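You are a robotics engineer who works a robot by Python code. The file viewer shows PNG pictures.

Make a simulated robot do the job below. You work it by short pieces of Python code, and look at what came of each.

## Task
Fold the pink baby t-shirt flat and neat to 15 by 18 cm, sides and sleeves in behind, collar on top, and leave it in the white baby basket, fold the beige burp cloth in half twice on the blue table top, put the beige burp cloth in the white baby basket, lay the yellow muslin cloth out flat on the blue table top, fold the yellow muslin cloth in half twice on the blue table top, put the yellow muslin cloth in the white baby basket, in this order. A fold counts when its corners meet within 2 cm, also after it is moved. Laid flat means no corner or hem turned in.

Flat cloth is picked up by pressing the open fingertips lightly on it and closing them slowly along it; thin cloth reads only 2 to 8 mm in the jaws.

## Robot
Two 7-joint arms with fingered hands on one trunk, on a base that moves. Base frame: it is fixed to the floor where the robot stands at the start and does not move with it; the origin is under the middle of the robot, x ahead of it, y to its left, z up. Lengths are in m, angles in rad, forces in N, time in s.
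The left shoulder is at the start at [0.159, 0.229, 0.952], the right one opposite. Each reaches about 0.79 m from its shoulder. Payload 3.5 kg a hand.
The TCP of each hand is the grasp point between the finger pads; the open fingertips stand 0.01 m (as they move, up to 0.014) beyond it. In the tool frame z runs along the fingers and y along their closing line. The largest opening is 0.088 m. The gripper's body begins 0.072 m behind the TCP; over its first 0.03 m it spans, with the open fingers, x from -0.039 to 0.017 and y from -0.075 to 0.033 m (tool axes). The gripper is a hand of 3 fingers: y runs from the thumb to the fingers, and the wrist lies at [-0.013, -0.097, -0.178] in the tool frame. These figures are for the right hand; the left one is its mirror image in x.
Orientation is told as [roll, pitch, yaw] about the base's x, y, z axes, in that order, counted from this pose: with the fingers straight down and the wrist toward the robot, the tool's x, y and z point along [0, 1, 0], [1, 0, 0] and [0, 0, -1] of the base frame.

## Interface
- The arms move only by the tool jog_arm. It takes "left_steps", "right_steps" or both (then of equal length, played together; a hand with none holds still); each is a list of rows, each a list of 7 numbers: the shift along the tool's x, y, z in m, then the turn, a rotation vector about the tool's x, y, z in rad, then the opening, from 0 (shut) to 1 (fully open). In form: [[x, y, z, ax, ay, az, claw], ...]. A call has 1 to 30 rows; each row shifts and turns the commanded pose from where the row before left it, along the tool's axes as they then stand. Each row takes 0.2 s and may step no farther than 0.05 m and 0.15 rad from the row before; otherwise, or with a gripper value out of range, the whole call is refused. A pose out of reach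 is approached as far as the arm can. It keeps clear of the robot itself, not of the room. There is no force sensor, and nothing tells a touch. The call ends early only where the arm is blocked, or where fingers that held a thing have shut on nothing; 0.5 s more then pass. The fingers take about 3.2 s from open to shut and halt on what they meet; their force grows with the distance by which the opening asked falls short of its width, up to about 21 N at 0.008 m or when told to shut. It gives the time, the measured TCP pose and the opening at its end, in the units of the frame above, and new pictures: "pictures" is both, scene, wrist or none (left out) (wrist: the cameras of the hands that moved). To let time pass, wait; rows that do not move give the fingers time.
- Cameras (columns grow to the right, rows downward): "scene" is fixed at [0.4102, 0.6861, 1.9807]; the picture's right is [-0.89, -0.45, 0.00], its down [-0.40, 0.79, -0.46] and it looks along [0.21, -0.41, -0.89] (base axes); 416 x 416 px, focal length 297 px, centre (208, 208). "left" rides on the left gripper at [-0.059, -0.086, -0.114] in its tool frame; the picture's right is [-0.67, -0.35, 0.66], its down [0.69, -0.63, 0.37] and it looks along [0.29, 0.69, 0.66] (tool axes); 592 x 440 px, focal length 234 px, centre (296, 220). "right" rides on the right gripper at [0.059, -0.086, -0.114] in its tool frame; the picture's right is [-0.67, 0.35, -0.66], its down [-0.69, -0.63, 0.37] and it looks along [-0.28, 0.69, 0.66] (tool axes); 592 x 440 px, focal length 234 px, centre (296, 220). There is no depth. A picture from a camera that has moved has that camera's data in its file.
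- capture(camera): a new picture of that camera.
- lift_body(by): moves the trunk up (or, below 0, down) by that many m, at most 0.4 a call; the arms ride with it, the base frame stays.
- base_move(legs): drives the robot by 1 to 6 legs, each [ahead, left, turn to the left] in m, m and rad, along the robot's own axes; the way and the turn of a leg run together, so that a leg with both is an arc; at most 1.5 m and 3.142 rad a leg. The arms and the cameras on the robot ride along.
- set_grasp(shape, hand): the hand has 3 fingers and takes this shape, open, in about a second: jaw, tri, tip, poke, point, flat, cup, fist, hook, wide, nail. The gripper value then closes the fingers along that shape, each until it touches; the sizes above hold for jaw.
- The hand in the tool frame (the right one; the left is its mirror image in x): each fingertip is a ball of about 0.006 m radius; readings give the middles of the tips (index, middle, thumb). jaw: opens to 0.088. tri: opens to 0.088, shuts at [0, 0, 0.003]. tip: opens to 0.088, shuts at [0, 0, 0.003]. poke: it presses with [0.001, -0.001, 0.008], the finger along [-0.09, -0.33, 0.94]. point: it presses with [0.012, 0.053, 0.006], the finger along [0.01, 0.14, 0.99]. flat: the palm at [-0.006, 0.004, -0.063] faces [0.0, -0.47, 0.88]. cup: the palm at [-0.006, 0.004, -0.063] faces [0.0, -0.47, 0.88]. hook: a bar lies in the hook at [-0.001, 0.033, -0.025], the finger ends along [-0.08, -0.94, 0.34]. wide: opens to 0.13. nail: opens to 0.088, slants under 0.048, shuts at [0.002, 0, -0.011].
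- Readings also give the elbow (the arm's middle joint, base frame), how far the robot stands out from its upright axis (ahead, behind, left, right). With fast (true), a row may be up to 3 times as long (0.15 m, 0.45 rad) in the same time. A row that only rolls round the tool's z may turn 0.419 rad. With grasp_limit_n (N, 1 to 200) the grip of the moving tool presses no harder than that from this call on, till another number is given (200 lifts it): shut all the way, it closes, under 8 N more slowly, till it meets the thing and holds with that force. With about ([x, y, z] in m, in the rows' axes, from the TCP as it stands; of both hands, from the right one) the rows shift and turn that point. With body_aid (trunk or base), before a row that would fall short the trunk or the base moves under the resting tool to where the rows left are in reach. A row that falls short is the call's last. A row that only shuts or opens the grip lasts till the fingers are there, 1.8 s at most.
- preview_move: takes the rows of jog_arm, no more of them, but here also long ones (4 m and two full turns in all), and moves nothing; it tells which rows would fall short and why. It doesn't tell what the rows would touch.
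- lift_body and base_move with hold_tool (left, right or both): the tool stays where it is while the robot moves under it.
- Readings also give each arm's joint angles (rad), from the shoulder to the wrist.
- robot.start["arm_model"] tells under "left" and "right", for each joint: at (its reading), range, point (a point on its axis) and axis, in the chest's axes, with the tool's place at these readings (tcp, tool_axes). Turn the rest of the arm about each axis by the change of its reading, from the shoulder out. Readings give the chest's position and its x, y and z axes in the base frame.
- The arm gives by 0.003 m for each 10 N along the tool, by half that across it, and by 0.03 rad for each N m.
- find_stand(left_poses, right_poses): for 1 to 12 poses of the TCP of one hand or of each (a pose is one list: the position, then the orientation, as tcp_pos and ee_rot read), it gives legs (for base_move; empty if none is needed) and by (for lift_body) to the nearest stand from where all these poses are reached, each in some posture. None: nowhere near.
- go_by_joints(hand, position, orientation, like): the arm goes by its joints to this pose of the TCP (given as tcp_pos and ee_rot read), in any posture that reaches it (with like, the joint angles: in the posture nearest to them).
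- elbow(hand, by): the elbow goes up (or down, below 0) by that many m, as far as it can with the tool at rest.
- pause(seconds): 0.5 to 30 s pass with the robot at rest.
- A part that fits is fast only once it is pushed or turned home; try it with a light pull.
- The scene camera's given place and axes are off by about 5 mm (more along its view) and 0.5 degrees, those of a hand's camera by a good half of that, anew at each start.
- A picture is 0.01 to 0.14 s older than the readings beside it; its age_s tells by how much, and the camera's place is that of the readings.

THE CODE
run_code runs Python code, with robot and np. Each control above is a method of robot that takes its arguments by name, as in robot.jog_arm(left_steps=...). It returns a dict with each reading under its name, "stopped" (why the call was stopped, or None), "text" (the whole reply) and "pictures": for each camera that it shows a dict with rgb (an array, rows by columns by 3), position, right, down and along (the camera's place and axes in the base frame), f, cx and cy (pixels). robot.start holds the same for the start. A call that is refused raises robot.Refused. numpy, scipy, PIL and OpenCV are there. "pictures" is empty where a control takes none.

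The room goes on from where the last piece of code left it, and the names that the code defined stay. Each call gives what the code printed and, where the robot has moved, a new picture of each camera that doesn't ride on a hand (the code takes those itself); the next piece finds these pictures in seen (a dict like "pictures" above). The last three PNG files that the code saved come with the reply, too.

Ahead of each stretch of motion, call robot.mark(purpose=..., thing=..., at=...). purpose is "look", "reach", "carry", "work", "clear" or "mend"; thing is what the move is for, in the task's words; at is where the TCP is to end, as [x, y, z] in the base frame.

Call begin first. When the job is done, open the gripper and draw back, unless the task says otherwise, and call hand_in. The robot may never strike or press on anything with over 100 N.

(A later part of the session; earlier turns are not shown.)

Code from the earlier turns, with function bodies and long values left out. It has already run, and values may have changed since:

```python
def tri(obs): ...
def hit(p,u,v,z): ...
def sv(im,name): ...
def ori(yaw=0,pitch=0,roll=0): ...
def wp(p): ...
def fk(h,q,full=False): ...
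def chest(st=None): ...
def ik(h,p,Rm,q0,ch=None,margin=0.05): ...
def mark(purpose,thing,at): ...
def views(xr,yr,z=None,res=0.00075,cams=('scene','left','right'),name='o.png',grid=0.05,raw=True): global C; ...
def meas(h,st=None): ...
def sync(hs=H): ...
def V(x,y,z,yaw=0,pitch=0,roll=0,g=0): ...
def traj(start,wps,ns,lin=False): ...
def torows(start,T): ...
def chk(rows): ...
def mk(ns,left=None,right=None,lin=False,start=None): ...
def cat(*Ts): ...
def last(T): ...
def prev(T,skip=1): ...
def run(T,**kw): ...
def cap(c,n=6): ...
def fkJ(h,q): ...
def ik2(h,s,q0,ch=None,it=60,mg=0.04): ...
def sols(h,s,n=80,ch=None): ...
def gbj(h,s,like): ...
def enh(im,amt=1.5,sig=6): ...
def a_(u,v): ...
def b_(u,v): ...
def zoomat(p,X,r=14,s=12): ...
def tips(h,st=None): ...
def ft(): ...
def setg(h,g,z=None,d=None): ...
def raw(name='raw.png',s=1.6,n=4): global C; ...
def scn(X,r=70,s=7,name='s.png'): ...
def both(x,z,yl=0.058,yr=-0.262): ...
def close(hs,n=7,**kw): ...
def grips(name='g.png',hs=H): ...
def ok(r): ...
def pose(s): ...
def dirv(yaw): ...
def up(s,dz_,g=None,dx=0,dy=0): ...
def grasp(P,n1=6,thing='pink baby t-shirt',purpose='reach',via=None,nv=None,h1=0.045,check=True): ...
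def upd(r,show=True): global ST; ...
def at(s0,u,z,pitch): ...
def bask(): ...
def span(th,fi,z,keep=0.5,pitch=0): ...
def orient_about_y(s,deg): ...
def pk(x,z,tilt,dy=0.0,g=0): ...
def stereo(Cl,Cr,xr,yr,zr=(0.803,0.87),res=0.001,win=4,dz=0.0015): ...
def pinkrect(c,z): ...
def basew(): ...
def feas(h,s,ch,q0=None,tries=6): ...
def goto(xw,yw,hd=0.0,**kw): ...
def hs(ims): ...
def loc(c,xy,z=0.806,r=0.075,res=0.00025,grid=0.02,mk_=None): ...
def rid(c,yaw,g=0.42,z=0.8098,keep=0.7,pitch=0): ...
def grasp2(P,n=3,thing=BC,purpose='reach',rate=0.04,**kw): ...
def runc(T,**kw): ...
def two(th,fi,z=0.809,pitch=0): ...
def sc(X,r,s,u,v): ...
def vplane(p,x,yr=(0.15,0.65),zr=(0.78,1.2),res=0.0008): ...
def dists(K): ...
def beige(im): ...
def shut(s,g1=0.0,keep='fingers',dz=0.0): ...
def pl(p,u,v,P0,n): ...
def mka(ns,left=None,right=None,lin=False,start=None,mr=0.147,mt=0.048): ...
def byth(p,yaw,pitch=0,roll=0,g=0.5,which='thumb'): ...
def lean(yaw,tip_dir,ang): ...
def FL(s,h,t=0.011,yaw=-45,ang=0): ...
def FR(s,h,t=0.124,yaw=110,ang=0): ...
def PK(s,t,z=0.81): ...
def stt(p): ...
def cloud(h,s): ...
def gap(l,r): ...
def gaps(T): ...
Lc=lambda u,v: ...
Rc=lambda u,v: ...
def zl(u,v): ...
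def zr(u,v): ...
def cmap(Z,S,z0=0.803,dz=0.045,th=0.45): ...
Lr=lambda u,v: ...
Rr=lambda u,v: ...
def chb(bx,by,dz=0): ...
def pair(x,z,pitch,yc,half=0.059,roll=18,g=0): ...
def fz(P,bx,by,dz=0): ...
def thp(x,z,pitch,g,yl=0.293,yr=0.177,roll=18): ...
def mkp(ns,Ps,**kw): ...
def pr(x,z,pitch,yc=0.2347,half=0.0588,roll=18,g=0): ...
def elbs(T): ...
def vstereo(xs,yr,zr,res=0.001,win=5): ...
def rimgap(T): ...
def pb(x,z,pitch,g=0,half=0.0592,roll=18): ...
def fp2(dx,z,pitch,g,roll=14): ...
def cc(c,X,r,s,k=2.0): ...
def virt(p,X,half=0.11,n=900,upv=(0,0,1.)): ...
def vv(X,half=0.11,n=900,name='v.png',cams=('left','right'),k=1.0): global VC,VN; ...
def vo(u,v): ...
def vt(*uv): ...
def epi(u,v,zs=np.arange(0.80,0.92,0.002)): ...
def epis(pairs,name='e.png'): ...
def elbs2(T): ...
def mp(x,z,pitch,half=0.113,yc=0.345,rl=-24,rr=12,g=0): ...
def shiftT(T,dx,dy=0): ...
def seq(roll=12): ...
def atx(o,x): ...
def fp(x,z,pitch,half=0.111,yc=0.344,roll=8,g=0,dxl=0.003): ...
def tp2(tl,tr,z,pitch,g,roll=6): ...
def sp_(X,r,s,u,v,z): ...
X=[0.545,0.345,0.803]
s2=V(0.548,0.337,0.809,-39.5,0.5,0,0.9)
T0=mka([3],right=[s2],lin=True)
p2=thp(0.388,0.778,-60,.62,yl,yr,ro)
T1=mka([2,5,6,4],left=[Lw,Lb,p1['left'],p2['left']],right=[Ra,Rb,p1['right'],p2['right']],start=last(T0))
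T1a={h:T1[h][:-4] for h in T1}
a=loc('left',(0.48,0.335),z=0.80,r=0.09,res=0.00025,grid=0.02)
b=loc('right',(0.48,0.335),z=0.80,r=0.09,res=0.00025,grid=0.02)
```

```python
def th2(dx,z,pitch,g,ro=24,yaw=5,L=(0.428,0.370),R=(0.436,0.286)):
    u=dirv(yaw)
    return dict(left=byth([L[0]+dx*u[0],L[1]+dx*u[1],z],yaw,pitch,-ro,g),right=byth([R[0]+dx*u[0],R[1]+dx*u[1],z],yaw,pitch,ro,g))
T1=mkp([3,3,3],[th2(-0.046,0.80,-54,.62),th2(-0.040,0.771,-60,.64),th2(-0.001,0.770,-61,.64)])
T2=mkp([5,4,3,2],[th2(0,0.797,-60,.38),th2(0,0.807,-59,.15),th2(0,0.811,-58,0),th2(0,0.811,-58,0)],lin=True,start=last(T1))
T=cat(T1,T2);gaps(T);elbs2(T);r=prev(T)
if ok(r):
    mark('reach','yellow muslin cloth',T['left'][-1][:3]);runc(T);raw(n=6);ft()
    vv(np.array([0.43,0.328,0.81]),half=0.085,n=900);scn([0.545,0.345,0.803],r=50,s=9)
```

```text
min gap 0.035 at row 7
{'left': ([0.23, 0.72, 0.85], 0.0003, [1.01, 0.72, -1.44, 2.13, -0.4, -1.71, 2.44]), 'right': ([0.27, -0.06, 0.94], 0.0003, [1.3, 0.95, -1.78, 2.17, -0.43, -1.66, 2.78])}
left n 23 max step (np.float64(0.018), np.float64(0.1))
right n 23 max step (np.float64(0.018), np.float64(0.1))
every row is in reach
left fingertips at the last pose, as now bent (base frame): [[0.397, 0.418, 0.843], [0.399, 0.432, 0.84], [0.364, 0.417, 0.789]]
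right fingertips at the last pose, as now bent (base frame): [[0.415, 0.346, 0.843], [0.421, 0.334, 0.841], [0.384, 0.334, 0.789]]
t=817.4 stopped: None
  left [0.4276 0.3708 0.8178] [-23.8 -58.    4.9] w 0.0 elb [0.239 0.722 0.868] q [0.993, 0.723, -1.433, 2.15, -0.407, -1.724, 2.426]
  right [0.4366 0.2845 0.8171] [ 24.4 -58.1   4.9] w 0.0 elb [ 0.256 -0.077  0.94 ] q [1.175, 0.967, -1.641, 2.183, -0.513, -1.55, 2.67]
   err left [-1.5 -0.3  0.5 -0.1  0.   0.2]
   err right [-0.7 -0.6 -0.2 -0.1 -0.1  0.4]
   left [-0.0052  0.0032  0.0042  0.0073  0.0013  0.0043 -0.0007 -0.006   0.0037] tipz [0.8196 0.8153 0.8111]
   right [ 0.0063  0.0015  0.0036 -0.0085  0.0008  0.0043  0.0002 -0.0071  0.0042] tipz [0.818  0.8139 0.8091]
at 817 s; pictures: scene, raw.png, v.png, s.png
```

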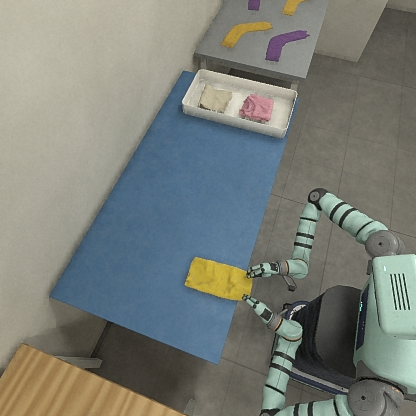

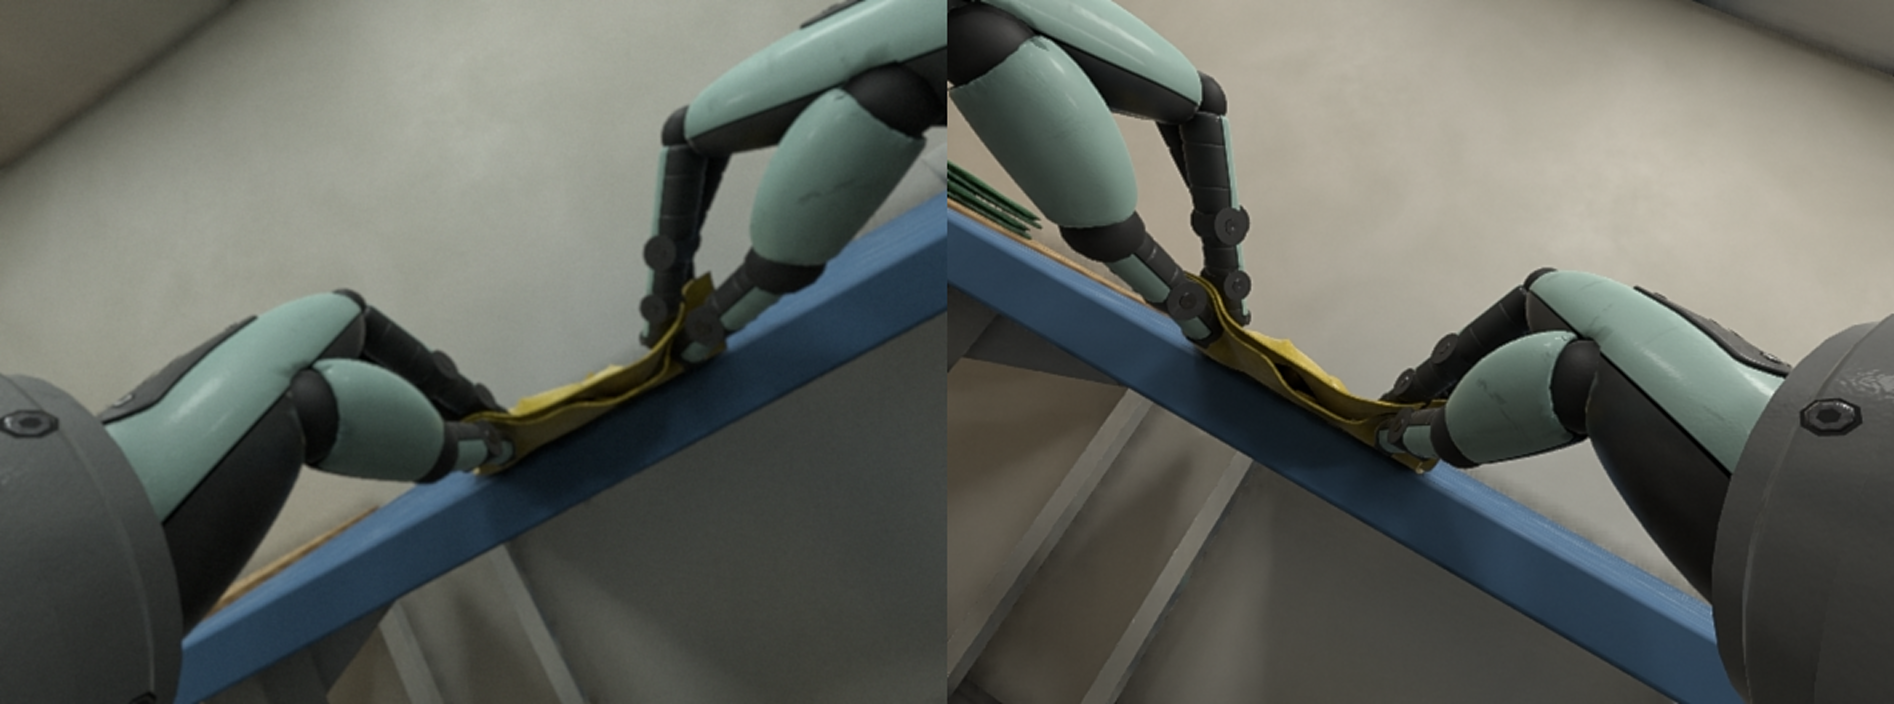

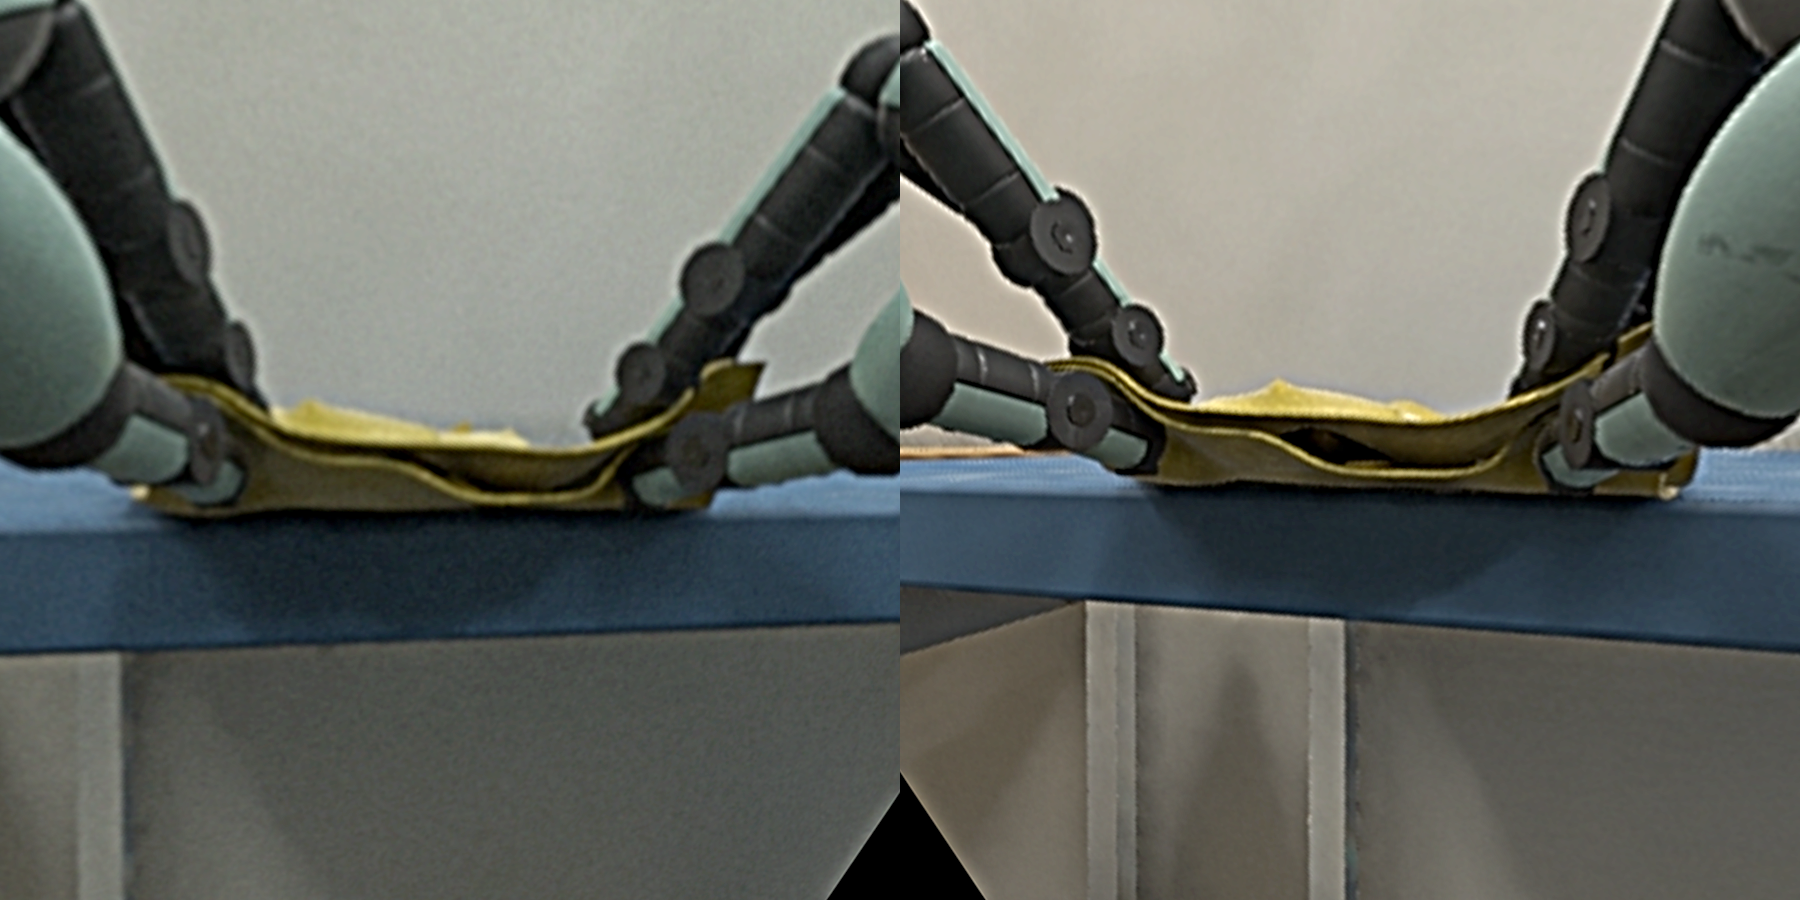

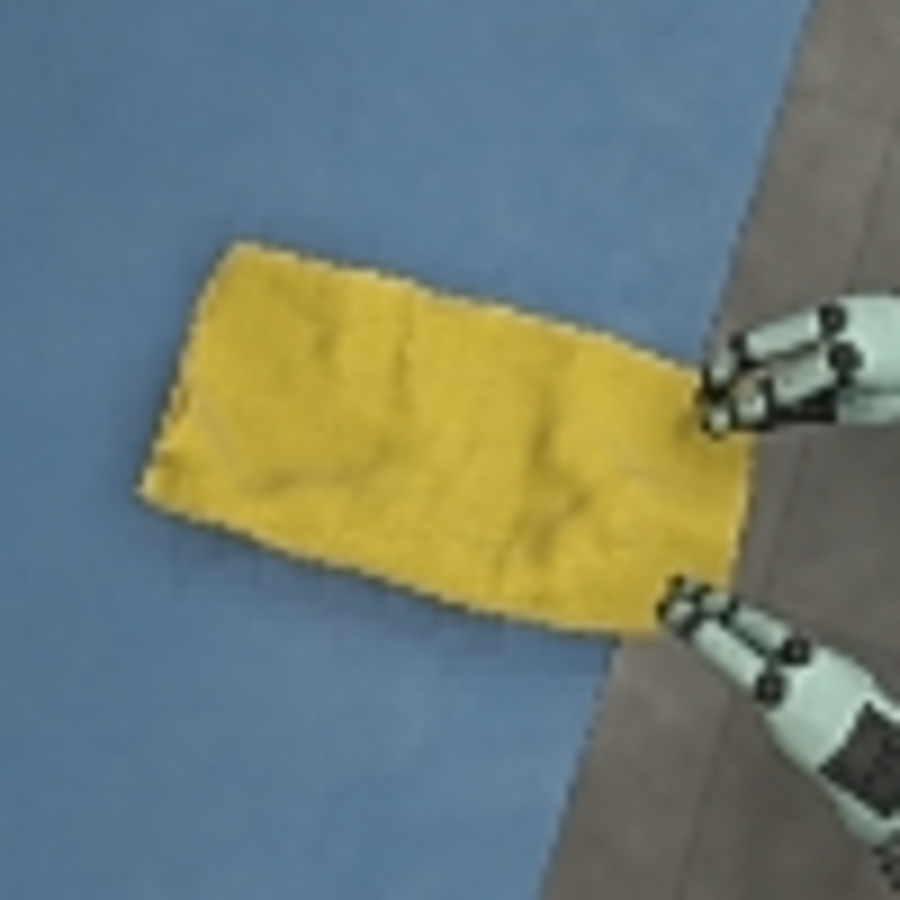

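```python
def f2(x,yc,z,pitch,skew,half=0.0428,ro=24,yaw=None,g=0):
    yaw=skew if yaw is None else yaw
    v=np.array([-np.sin(np.radians(skew)),np.cos(np.radians(skew))])*half
    return dict(left=V(x+v[0],yc+v[1],z,yaw,pitch,-ro,g),right=V(x-v[0],yc-v[1],z,yaw,pitch,ro,g))
P=[f2(0.455,0.330,0.857,-44,5),f2(0.494,0.334,0.901,-24,4),f2(0.537,0.338,0.921,-5,3),f2(0.579,0.342,0.899,9,2)]
T=mkp([4,4,4,4],P);gaps(T);elbs2(T);r=prev(T)
if ok(r):
    mark('work','yellow muslin cloth',[0.648,0.388,0.83]);run(T);raw(n=6);ft()
    vv(np.array([0.61,0.345,0.825]),half=0.10,n=900);scn([0.58,0.345,0.803],r=45,s=10)
```

```text
min gap 0.034 at row 4
{'left': ([0.24, 0.72, 0.87], 0.0002, [1.52, 0.75, -0.93, 1.47, 1.55, -1.45, 1.62]), 'right': ([0.26, -0.08, 0.95], 0.0, [1.95, 0.89, -1.65, 1.45, 1.84, -0.89, 1.42])}
left n 16 max step (np.float64(0.016), np.float64(0.092))
right n 16 max step (np.float64(0.016), np.float64(0.092))
every row is in reach
left fingertips at the last pose, as now bent (base frame): [[0.528, 0.447, 0.897], [0.524, 0.457, 0.893], [0.518, 0.45, 0.897]]
right fingertips at the last pose, as now bent (base frame): [[0.539, 0.375, 0.898], [0.539, 0.361, 0.892], [0.531, 0.368, 0.897]]
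t=821.0 stopped: None
  left [0.5758 0.3844 0.8997] [-24.    8.7   2.1] w 0.0 elb [0.324 0.688 1.013] q [1.52, 0.759, -0.916, 1.517, 1.543, -1.473, 1.658]
  right [0.5793 0.2986 0.8989] [24.1  8.9  2.2] w 0.0 elb [ 0.319 -0.001  1.126] q [1.948, 0.913, -1.62, 1.497, 1.806, -0.908, 1.454]
   err left [-1.7 -0.3  0.7  0.1 -0.3 -0. ]
   err right [-1.2 -0.7 -0.1  0.2 -0.1  0.1]
   left [-0.0052  0.0032  0.0042  0.0073  0.0013  0.0043 -0.0008 -0.0042  0.0051] tipz [0.8975 0.8927 0.8961]
   right [ 0.0063  0.0015  0.0036 -0.0085  0.0008  0.0043 -0.0001 -0.0067  0.0036] tipz [0.898  0.8915 0.8966]
at 821 s; pictures: scene, raw.png, v.png, s.png
```

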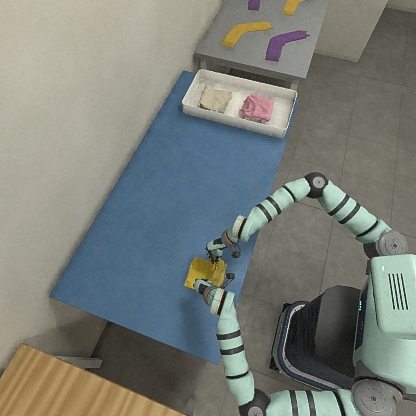

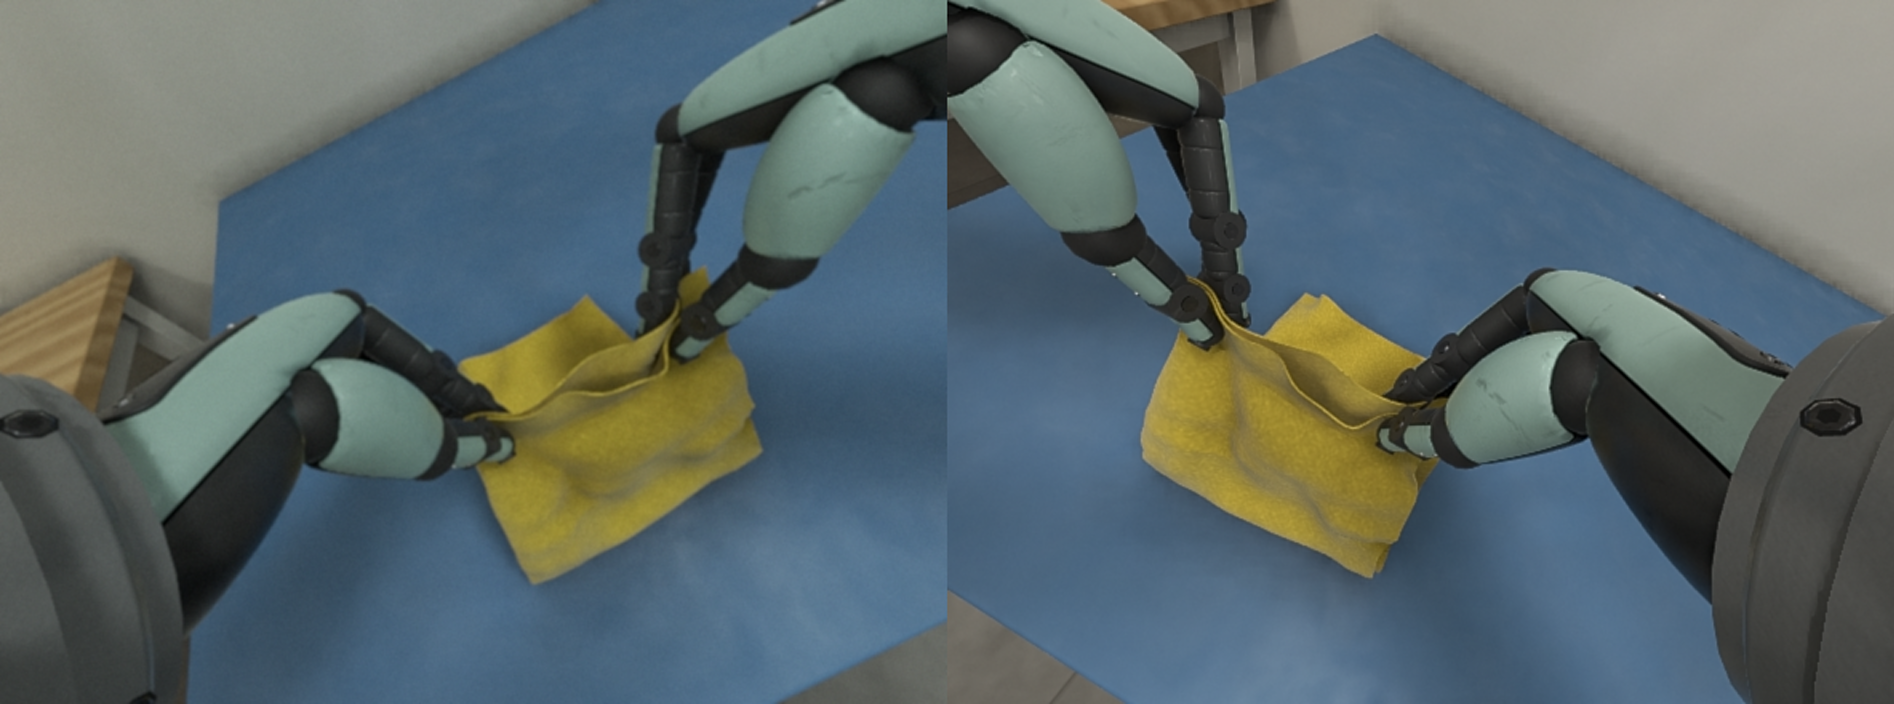

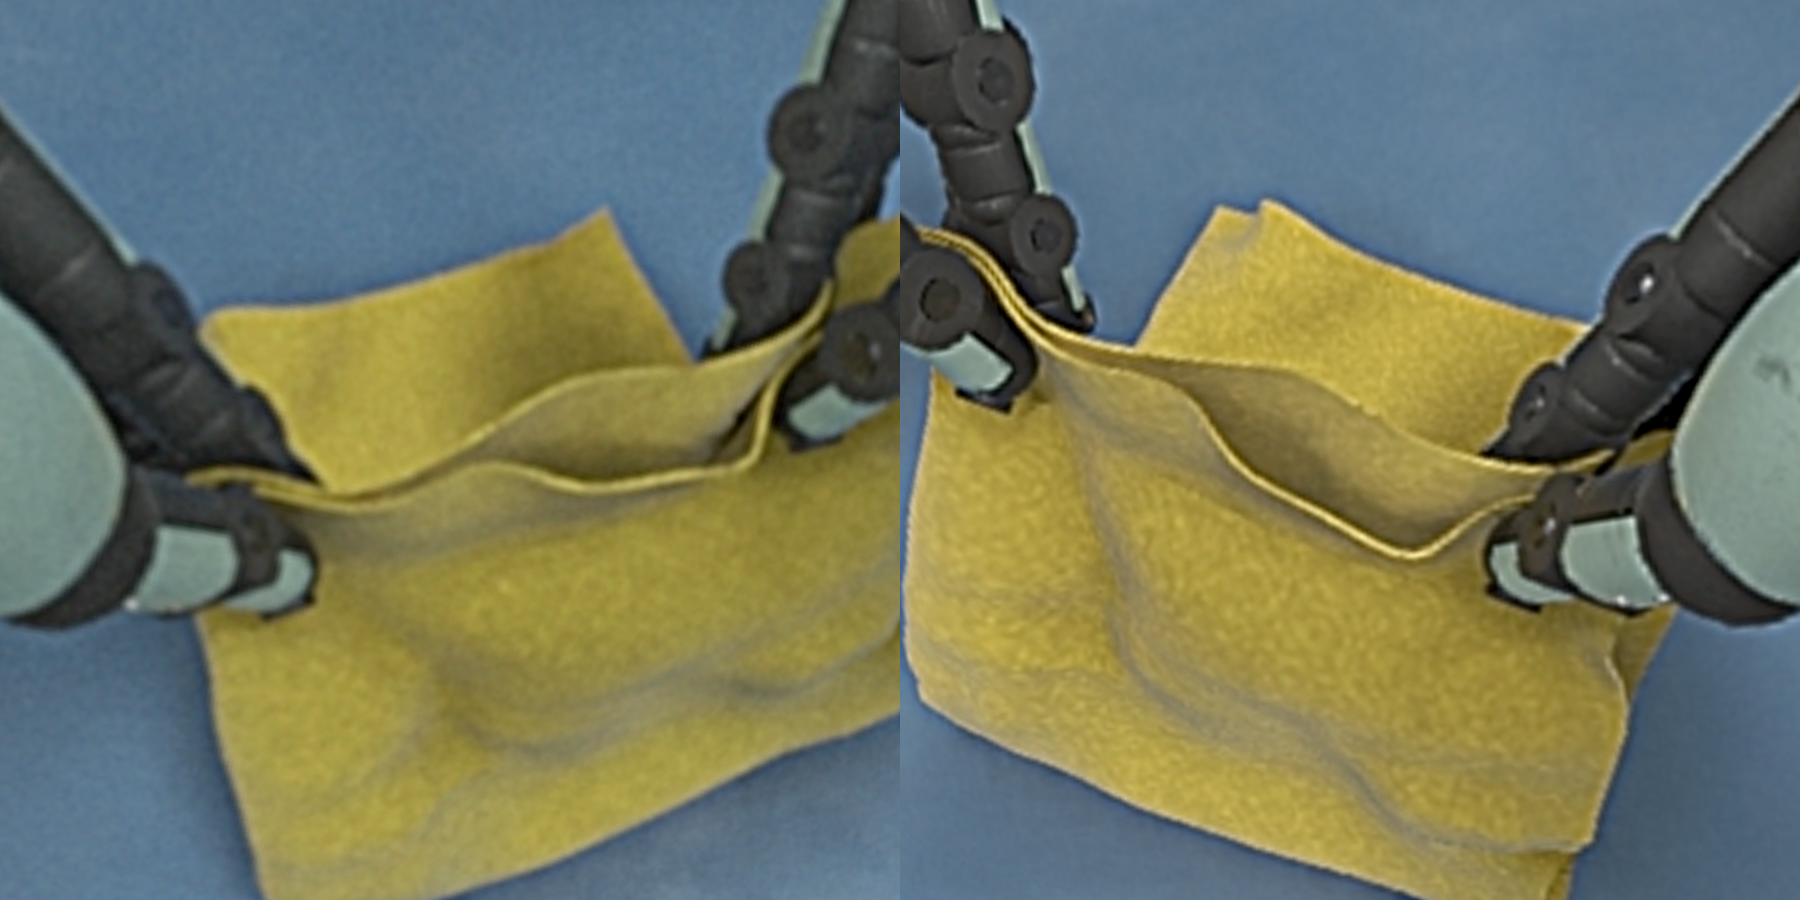

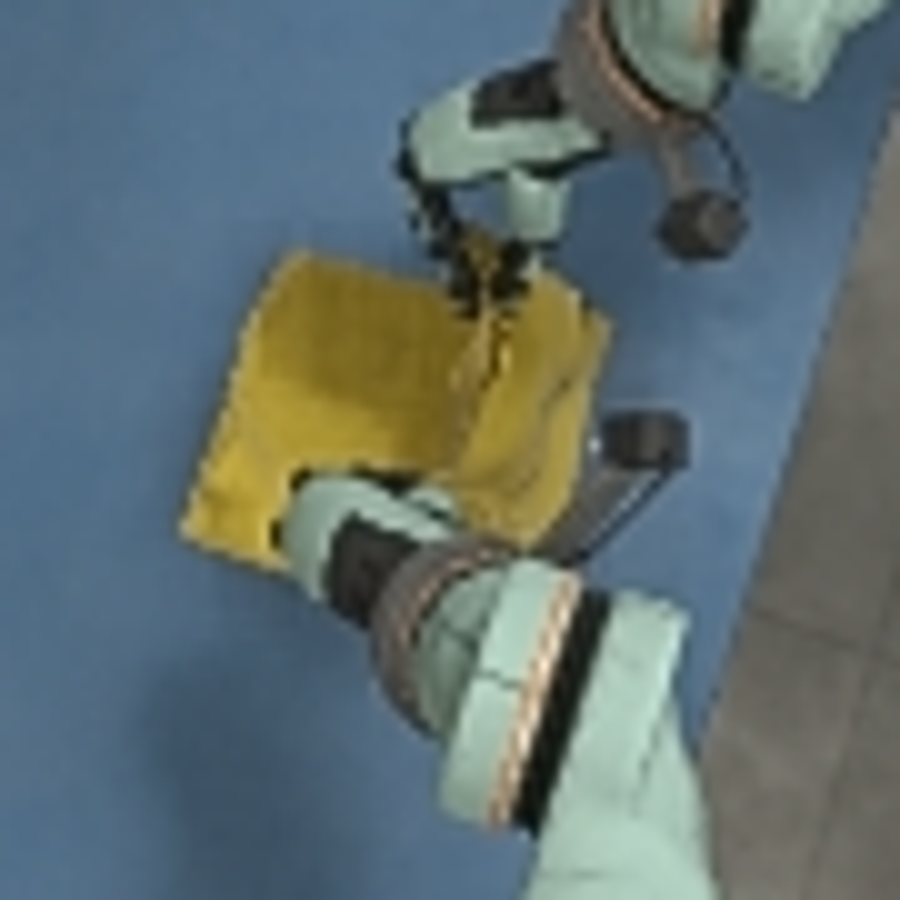

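```python
print('far crease corner',hit(*Rr(1304,294),0.812),hit(*Rr(1304,294),0.818),sp_([0.58,0.345,0.803],45,10,180,535,0.812))
print('far bump',tri([Lr(458,364),Rr(1324,294)]))
print('far R top',hit(*Lr(587,295),0.82),hit(*Lr(587,295),0.826),sp_([0.58,0.345,0.803],45,10,300,250,0.82))
print('crease ends',tri([Lr(533,583),Rr(1143,455)]),tri([Lr(762,450),Rr(1372,577)]))
print('held R top',hit(*Lr(706,267),0.915),hit(*Lr(682,282),0.915))
a=loc('left',(0.6,0.345),z=0.818,r=0.10,res=0.00025,grid=0.02)
b=loc('right',(0.6,0.345),z=0.818,r=0.10,res=0.00025,grid=0.02)
sv(hs([a,b]),'l.png')
```

```text
far crease corner [0.666  0.4084 0.812 ] [0.662  0.4056 0.818 ] [0.6701 0.4114 0.812 ]
far bump (array([0.6623, 0.391 , 0.8258]), [0.0025, 0.0025])
far R top [0.6662 0.2868 0.82  ] [0.662  0.2892 0.826 ] [0.6661 0.29   0.82  ]
crease ends (array([0.5247, 0.4013, 0.8267]), [0.0013, 0.0013]) (array([0.5311, 0.275 , 0.8335]), [0.001, 0.001])
held R top [0.5856 0.2817 0.915 ] [0.5844 0.2928 0.915 ]
at 821 s; pictures: l.png
```

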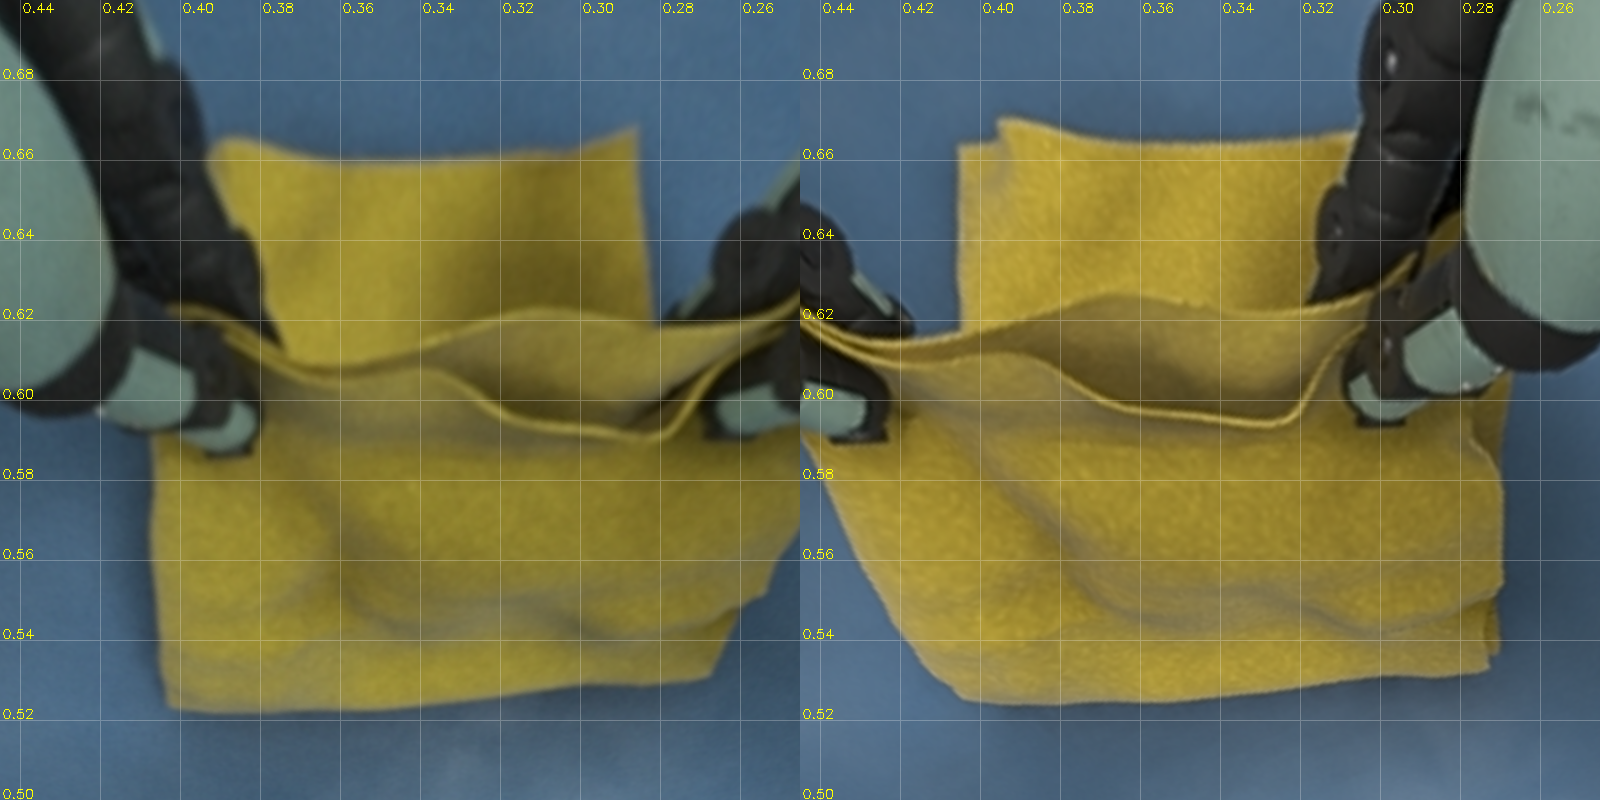

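```python
P=[f2(0.612,0.346,0.872,16,1),f2(0.638,0.3485,0.843,20,0.5,half=0.0425)]
T=mkp([4,5],P);gaps(T);elbs2(T);r=prev(T)
if ok(r):
    run(T);raw(n=6);ft()
    vv(np.array([0.62,0.348,0.825]),half=0.09,n=900)
    a=loc('left',(0.6,0.345),z=0.822,r=0.10,res=0.00025,grid=0.02)
    b=loc('right',(0.6,0.345),z=0.822,r=0.10,res=0.00025,grid=0.02)
    sv(hs([a,b]),'l.png')
```

```text
min gap 0.034 at row 8
{'left': ([0.34, 0.62, 1.0], 0.0001, [1.6, 0.48, -0.89, 0.78, 1.71, -1.44, 1.17]), 'right': ([0.35, 0.09, 1.06], 0.0001, [1.81, 0.55, -1.51, 0.77, 2.19, -1.14, 1.05])}
left n 9 max step (np.float64(0.014), np.float64(0.041))
right n 9 max step (np.float64(0.014), np.float64(0.041))
every row is in reach
left fingertips at the last pose, as now bent (base frame): [[0.586, 0.46, 0.841], [0.582, 0.471, 0.837], [0.578, 0.463, 0.842]]
right fingertips at the last pose, as now bent (base frame): [[0.596, 0.389, 0.841], [0.594, 0.375, 0.836], [0.588, 0.382, 0.843]]
t=824.1 stopped: None
  left [0.6356 0.3902 0.8438] [-24.3  20.    0.3] w 0.0 elb [0.341 0.613 1.005] q [1.581, 0.506, -0.881, 0.855, 1.709, -1.454, 1.216]
  right [0.6381 0.3052 0.8438] [24.1 19.7  0.5] w 0.0 elb [0.348 0.078 1.063] q [1.806, 0.592, -1.501, 0.845, 2.15, -1.129, 1.091]
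   err left [-2.  -0.8  0.8 -0.2 -0.  -0.3]
   err right [-0.3 -0.8  0.8 -0.  -0.3  0.1]
   left [-0.0052  0.0035  0.0041  0.0073  0.0013  0.0043 -0.0008 -0.0042  0.0051] tipz [0.8411 0.8369 0.8412]
   right [ 0.0063  0.0015  0.0036 -0.0085  0.0008  0.0043 -0.0001 -0.0067  0.0036] tipz [0.8426 0.8366 0.8429]
at 824 s; pictures: scene, raw.png, v.png, l.png
```

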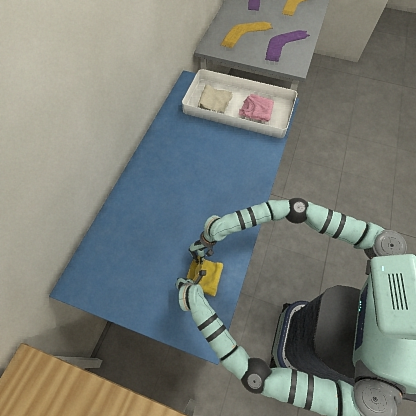

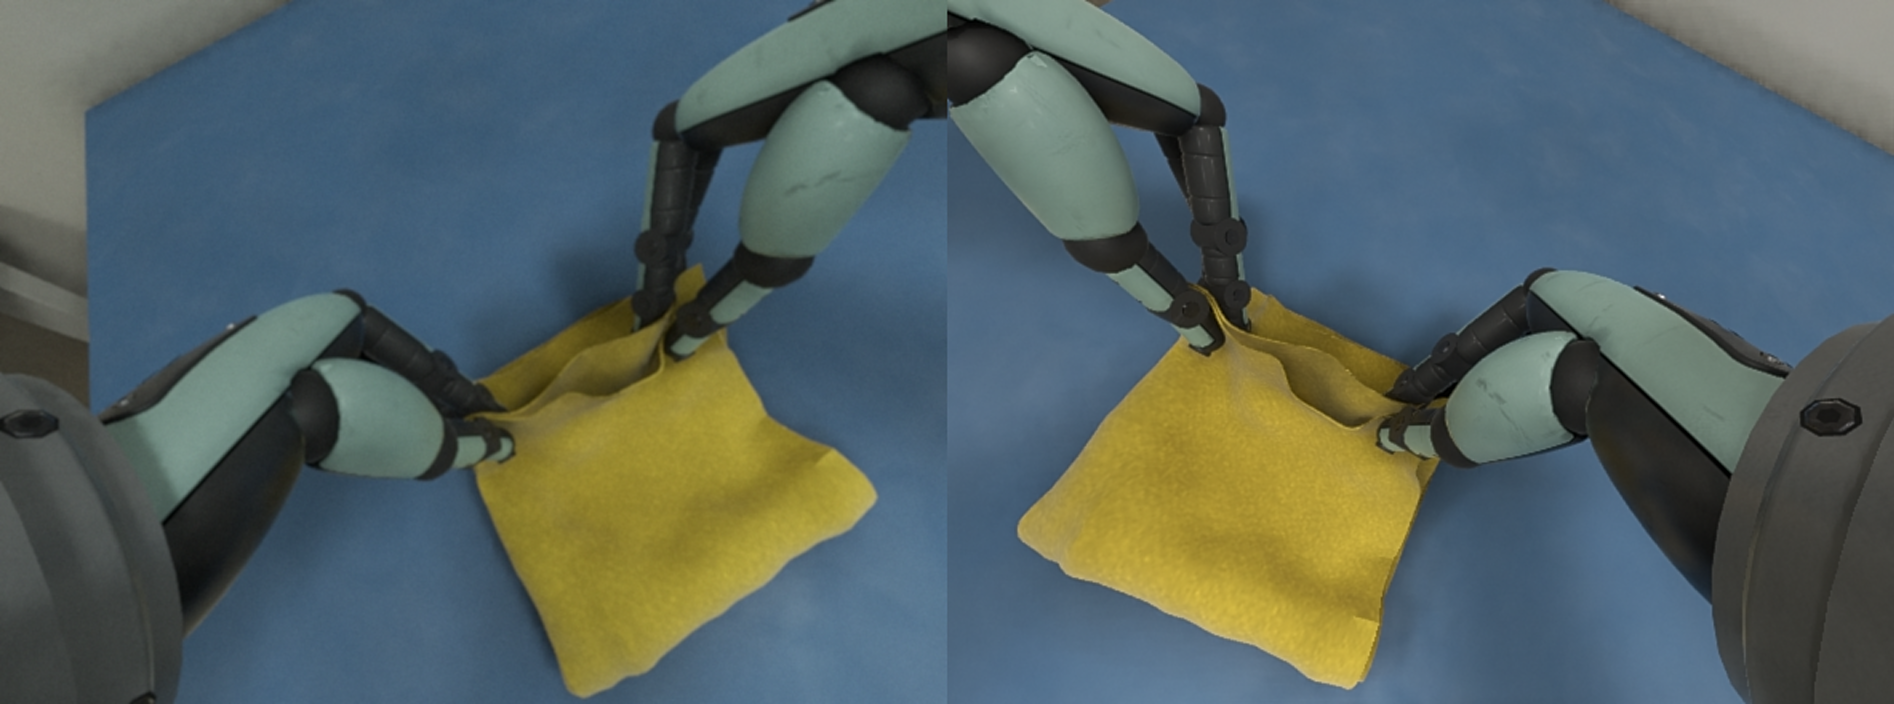

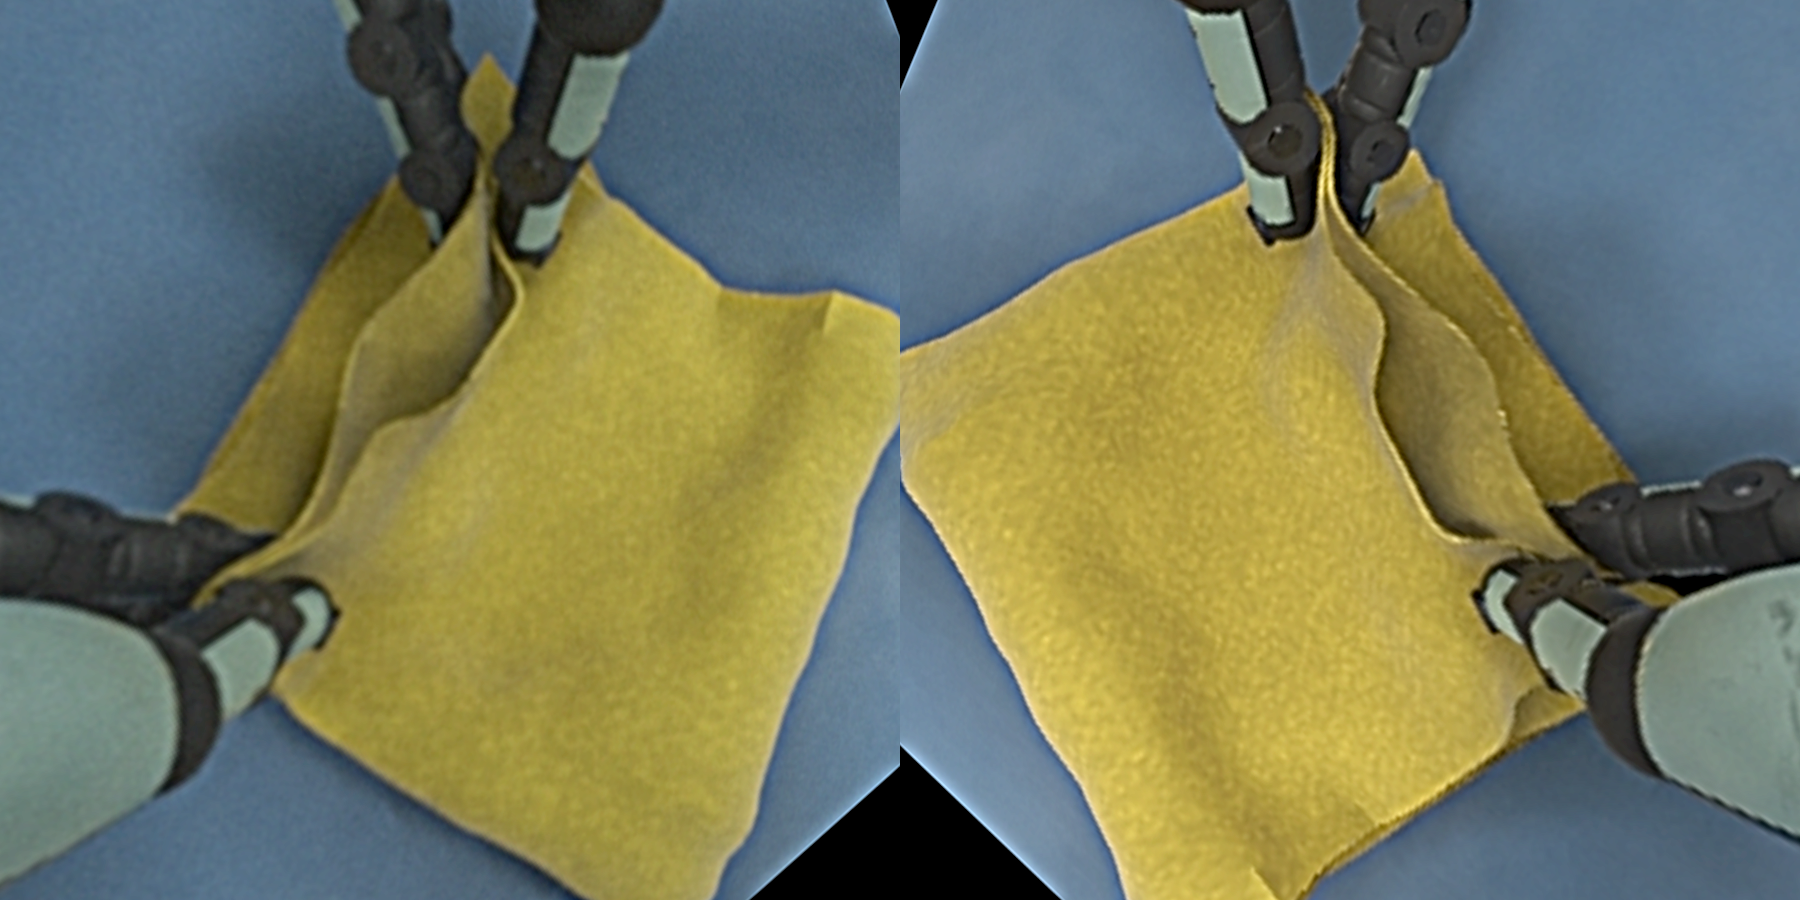

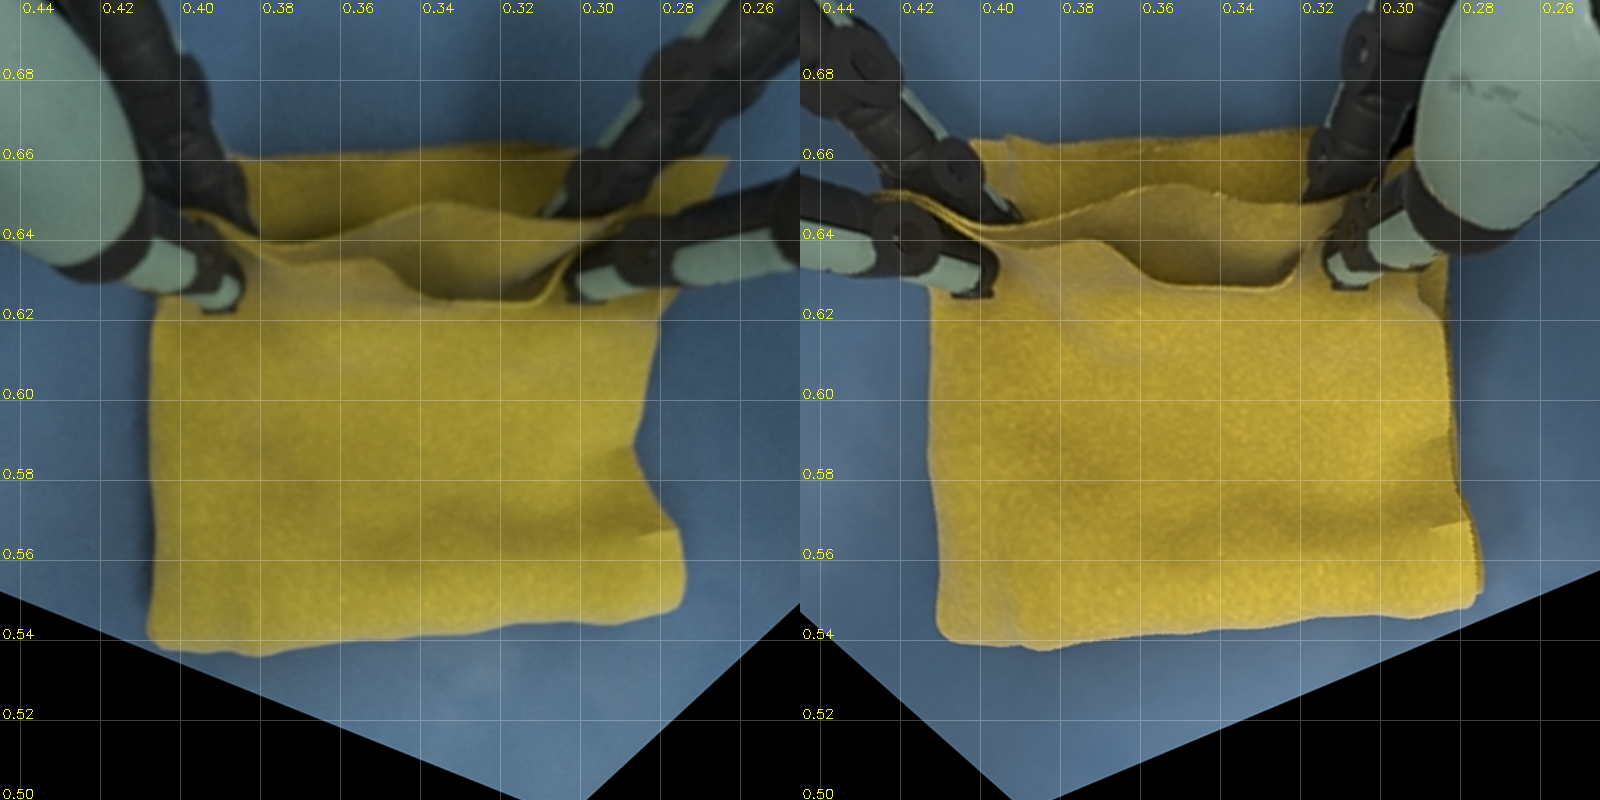

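```python
P1=dict(left=V(0.649,0.391,0.834,0,20,-24,0),right=V(0.651,0.3055,0.833,0,20,24,0))
T=mkp([4],[P1])
tl,tr=(0.642,0.390),(0.644,0.3065)
P=[tp2(tl,tr,0.833,10,0.2,24),tp2(tl,tr,0.828,0,0.42,24),tp2(tl,tr,0.8135,-5,0.48,24),tp2(tl,tr,0.8135,-5,0.48,24)]
T2=mkp([4,4,3,1],P,lin=True,start=last(T))
gaps(cat(T,T2));r=prev(cat(T,T2))
if ok(r):
    run(T);raw(n=4)
    a=loc('left',(0.6,0.345),z=0.822,r=0.10,res=0.00025,grid=0.02)
    b=loc('right',(0.6,0.345),z=0.822,r=0.10,res=0.00025,grid=0.02)
    sv(hs([a,b]),'l0.png')
    runc(T2);ft();raw(n=6)
    a=loc('left',(0.6,0.345),z=0.82,r=0.10,res=0.00025,grid=0.02)
    b=loc('right',(0.6,0.345),z=0.82,r=0.10,res=0.00025,grid=0.02)
    sv(hs([a,b]),'l.png')
```

```text
min gap 0.034 at row 0
left n 16 max step (np.float64(0.005), np.float64(0.044))
right n 16 max step (np.float64(0.006), np.float64(0.044))
every row is in reach
left fingertips at the last pose, as now bent (base frame): [[0.619, 0.464, 0.817], [0.616, 0.475, 0.812], [0.61, 0.467, 0.815]]
right fingertips at the last pose, as now bent (base frame): [[0.629, 0.392, 0.817], [0.63, 0.379, 0.811], [0.622, 0.385, 0.815]]
t=825.3 stopped: None
  left [0.6478 0.391  0.835 ] [-24.1  19.7  -0.2] w 0.0 elb [0.343 0.594 1.006] q [1.602, 0.45, -0.871, 0.717, 1.7, -1.421, 1.11]
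  right [0.6507 0.305  0.8327] [24.2 19.9  0.1] w 0.0 elb [0.35  0.099 1.05 ] q [1.784, 0.513, -1.471, 0.689, 2.173, -1.154, 1.011]
   err left [-1.2 -0.   1.  -0.2 -0.3 -0.1]
   err right [-0.3 -0.5 -0.3  0.1 -0.1  0.2]
t=827.9 stopped: None
  left [0.6668 0.3915 0.8191] [-23.8  -5.1  -0.2] w 0.0412 elb [0.324 0.652 0.97 ] q [1.429, 0.6, -0.967, 1.141, 1.171, -0.962, 1.253]
  right [0.6698 0.305  0.8187] [24.2 -4.8  0.2] w 0.0418 elb [0.343 0.052 1.068] q [1.812, 0.675, -1.74, 1.126, 1.428, -0.52, 1.433]
   err left [-2.   0.5  1.  -0.2 -0.1  0.2]
   err right [-1.  -0.5  0.6  0.2  0.2  0.2]
   left [-0.005   0.0254  0.0033  0.0091  0.0272  0.0031  0.0009 -0.0276  0.0026] tipz [0.8204 0.815  0.8139]
   right [ 0.0051  0.0266  0.0036 -0.0089  0.0272  0.0037 -0.0003 -0.0276  0.0026] tipz [0.8197 0.814  0.8139]
at 828 s; pictures: scene, l0.png, raw.png, l.png
```

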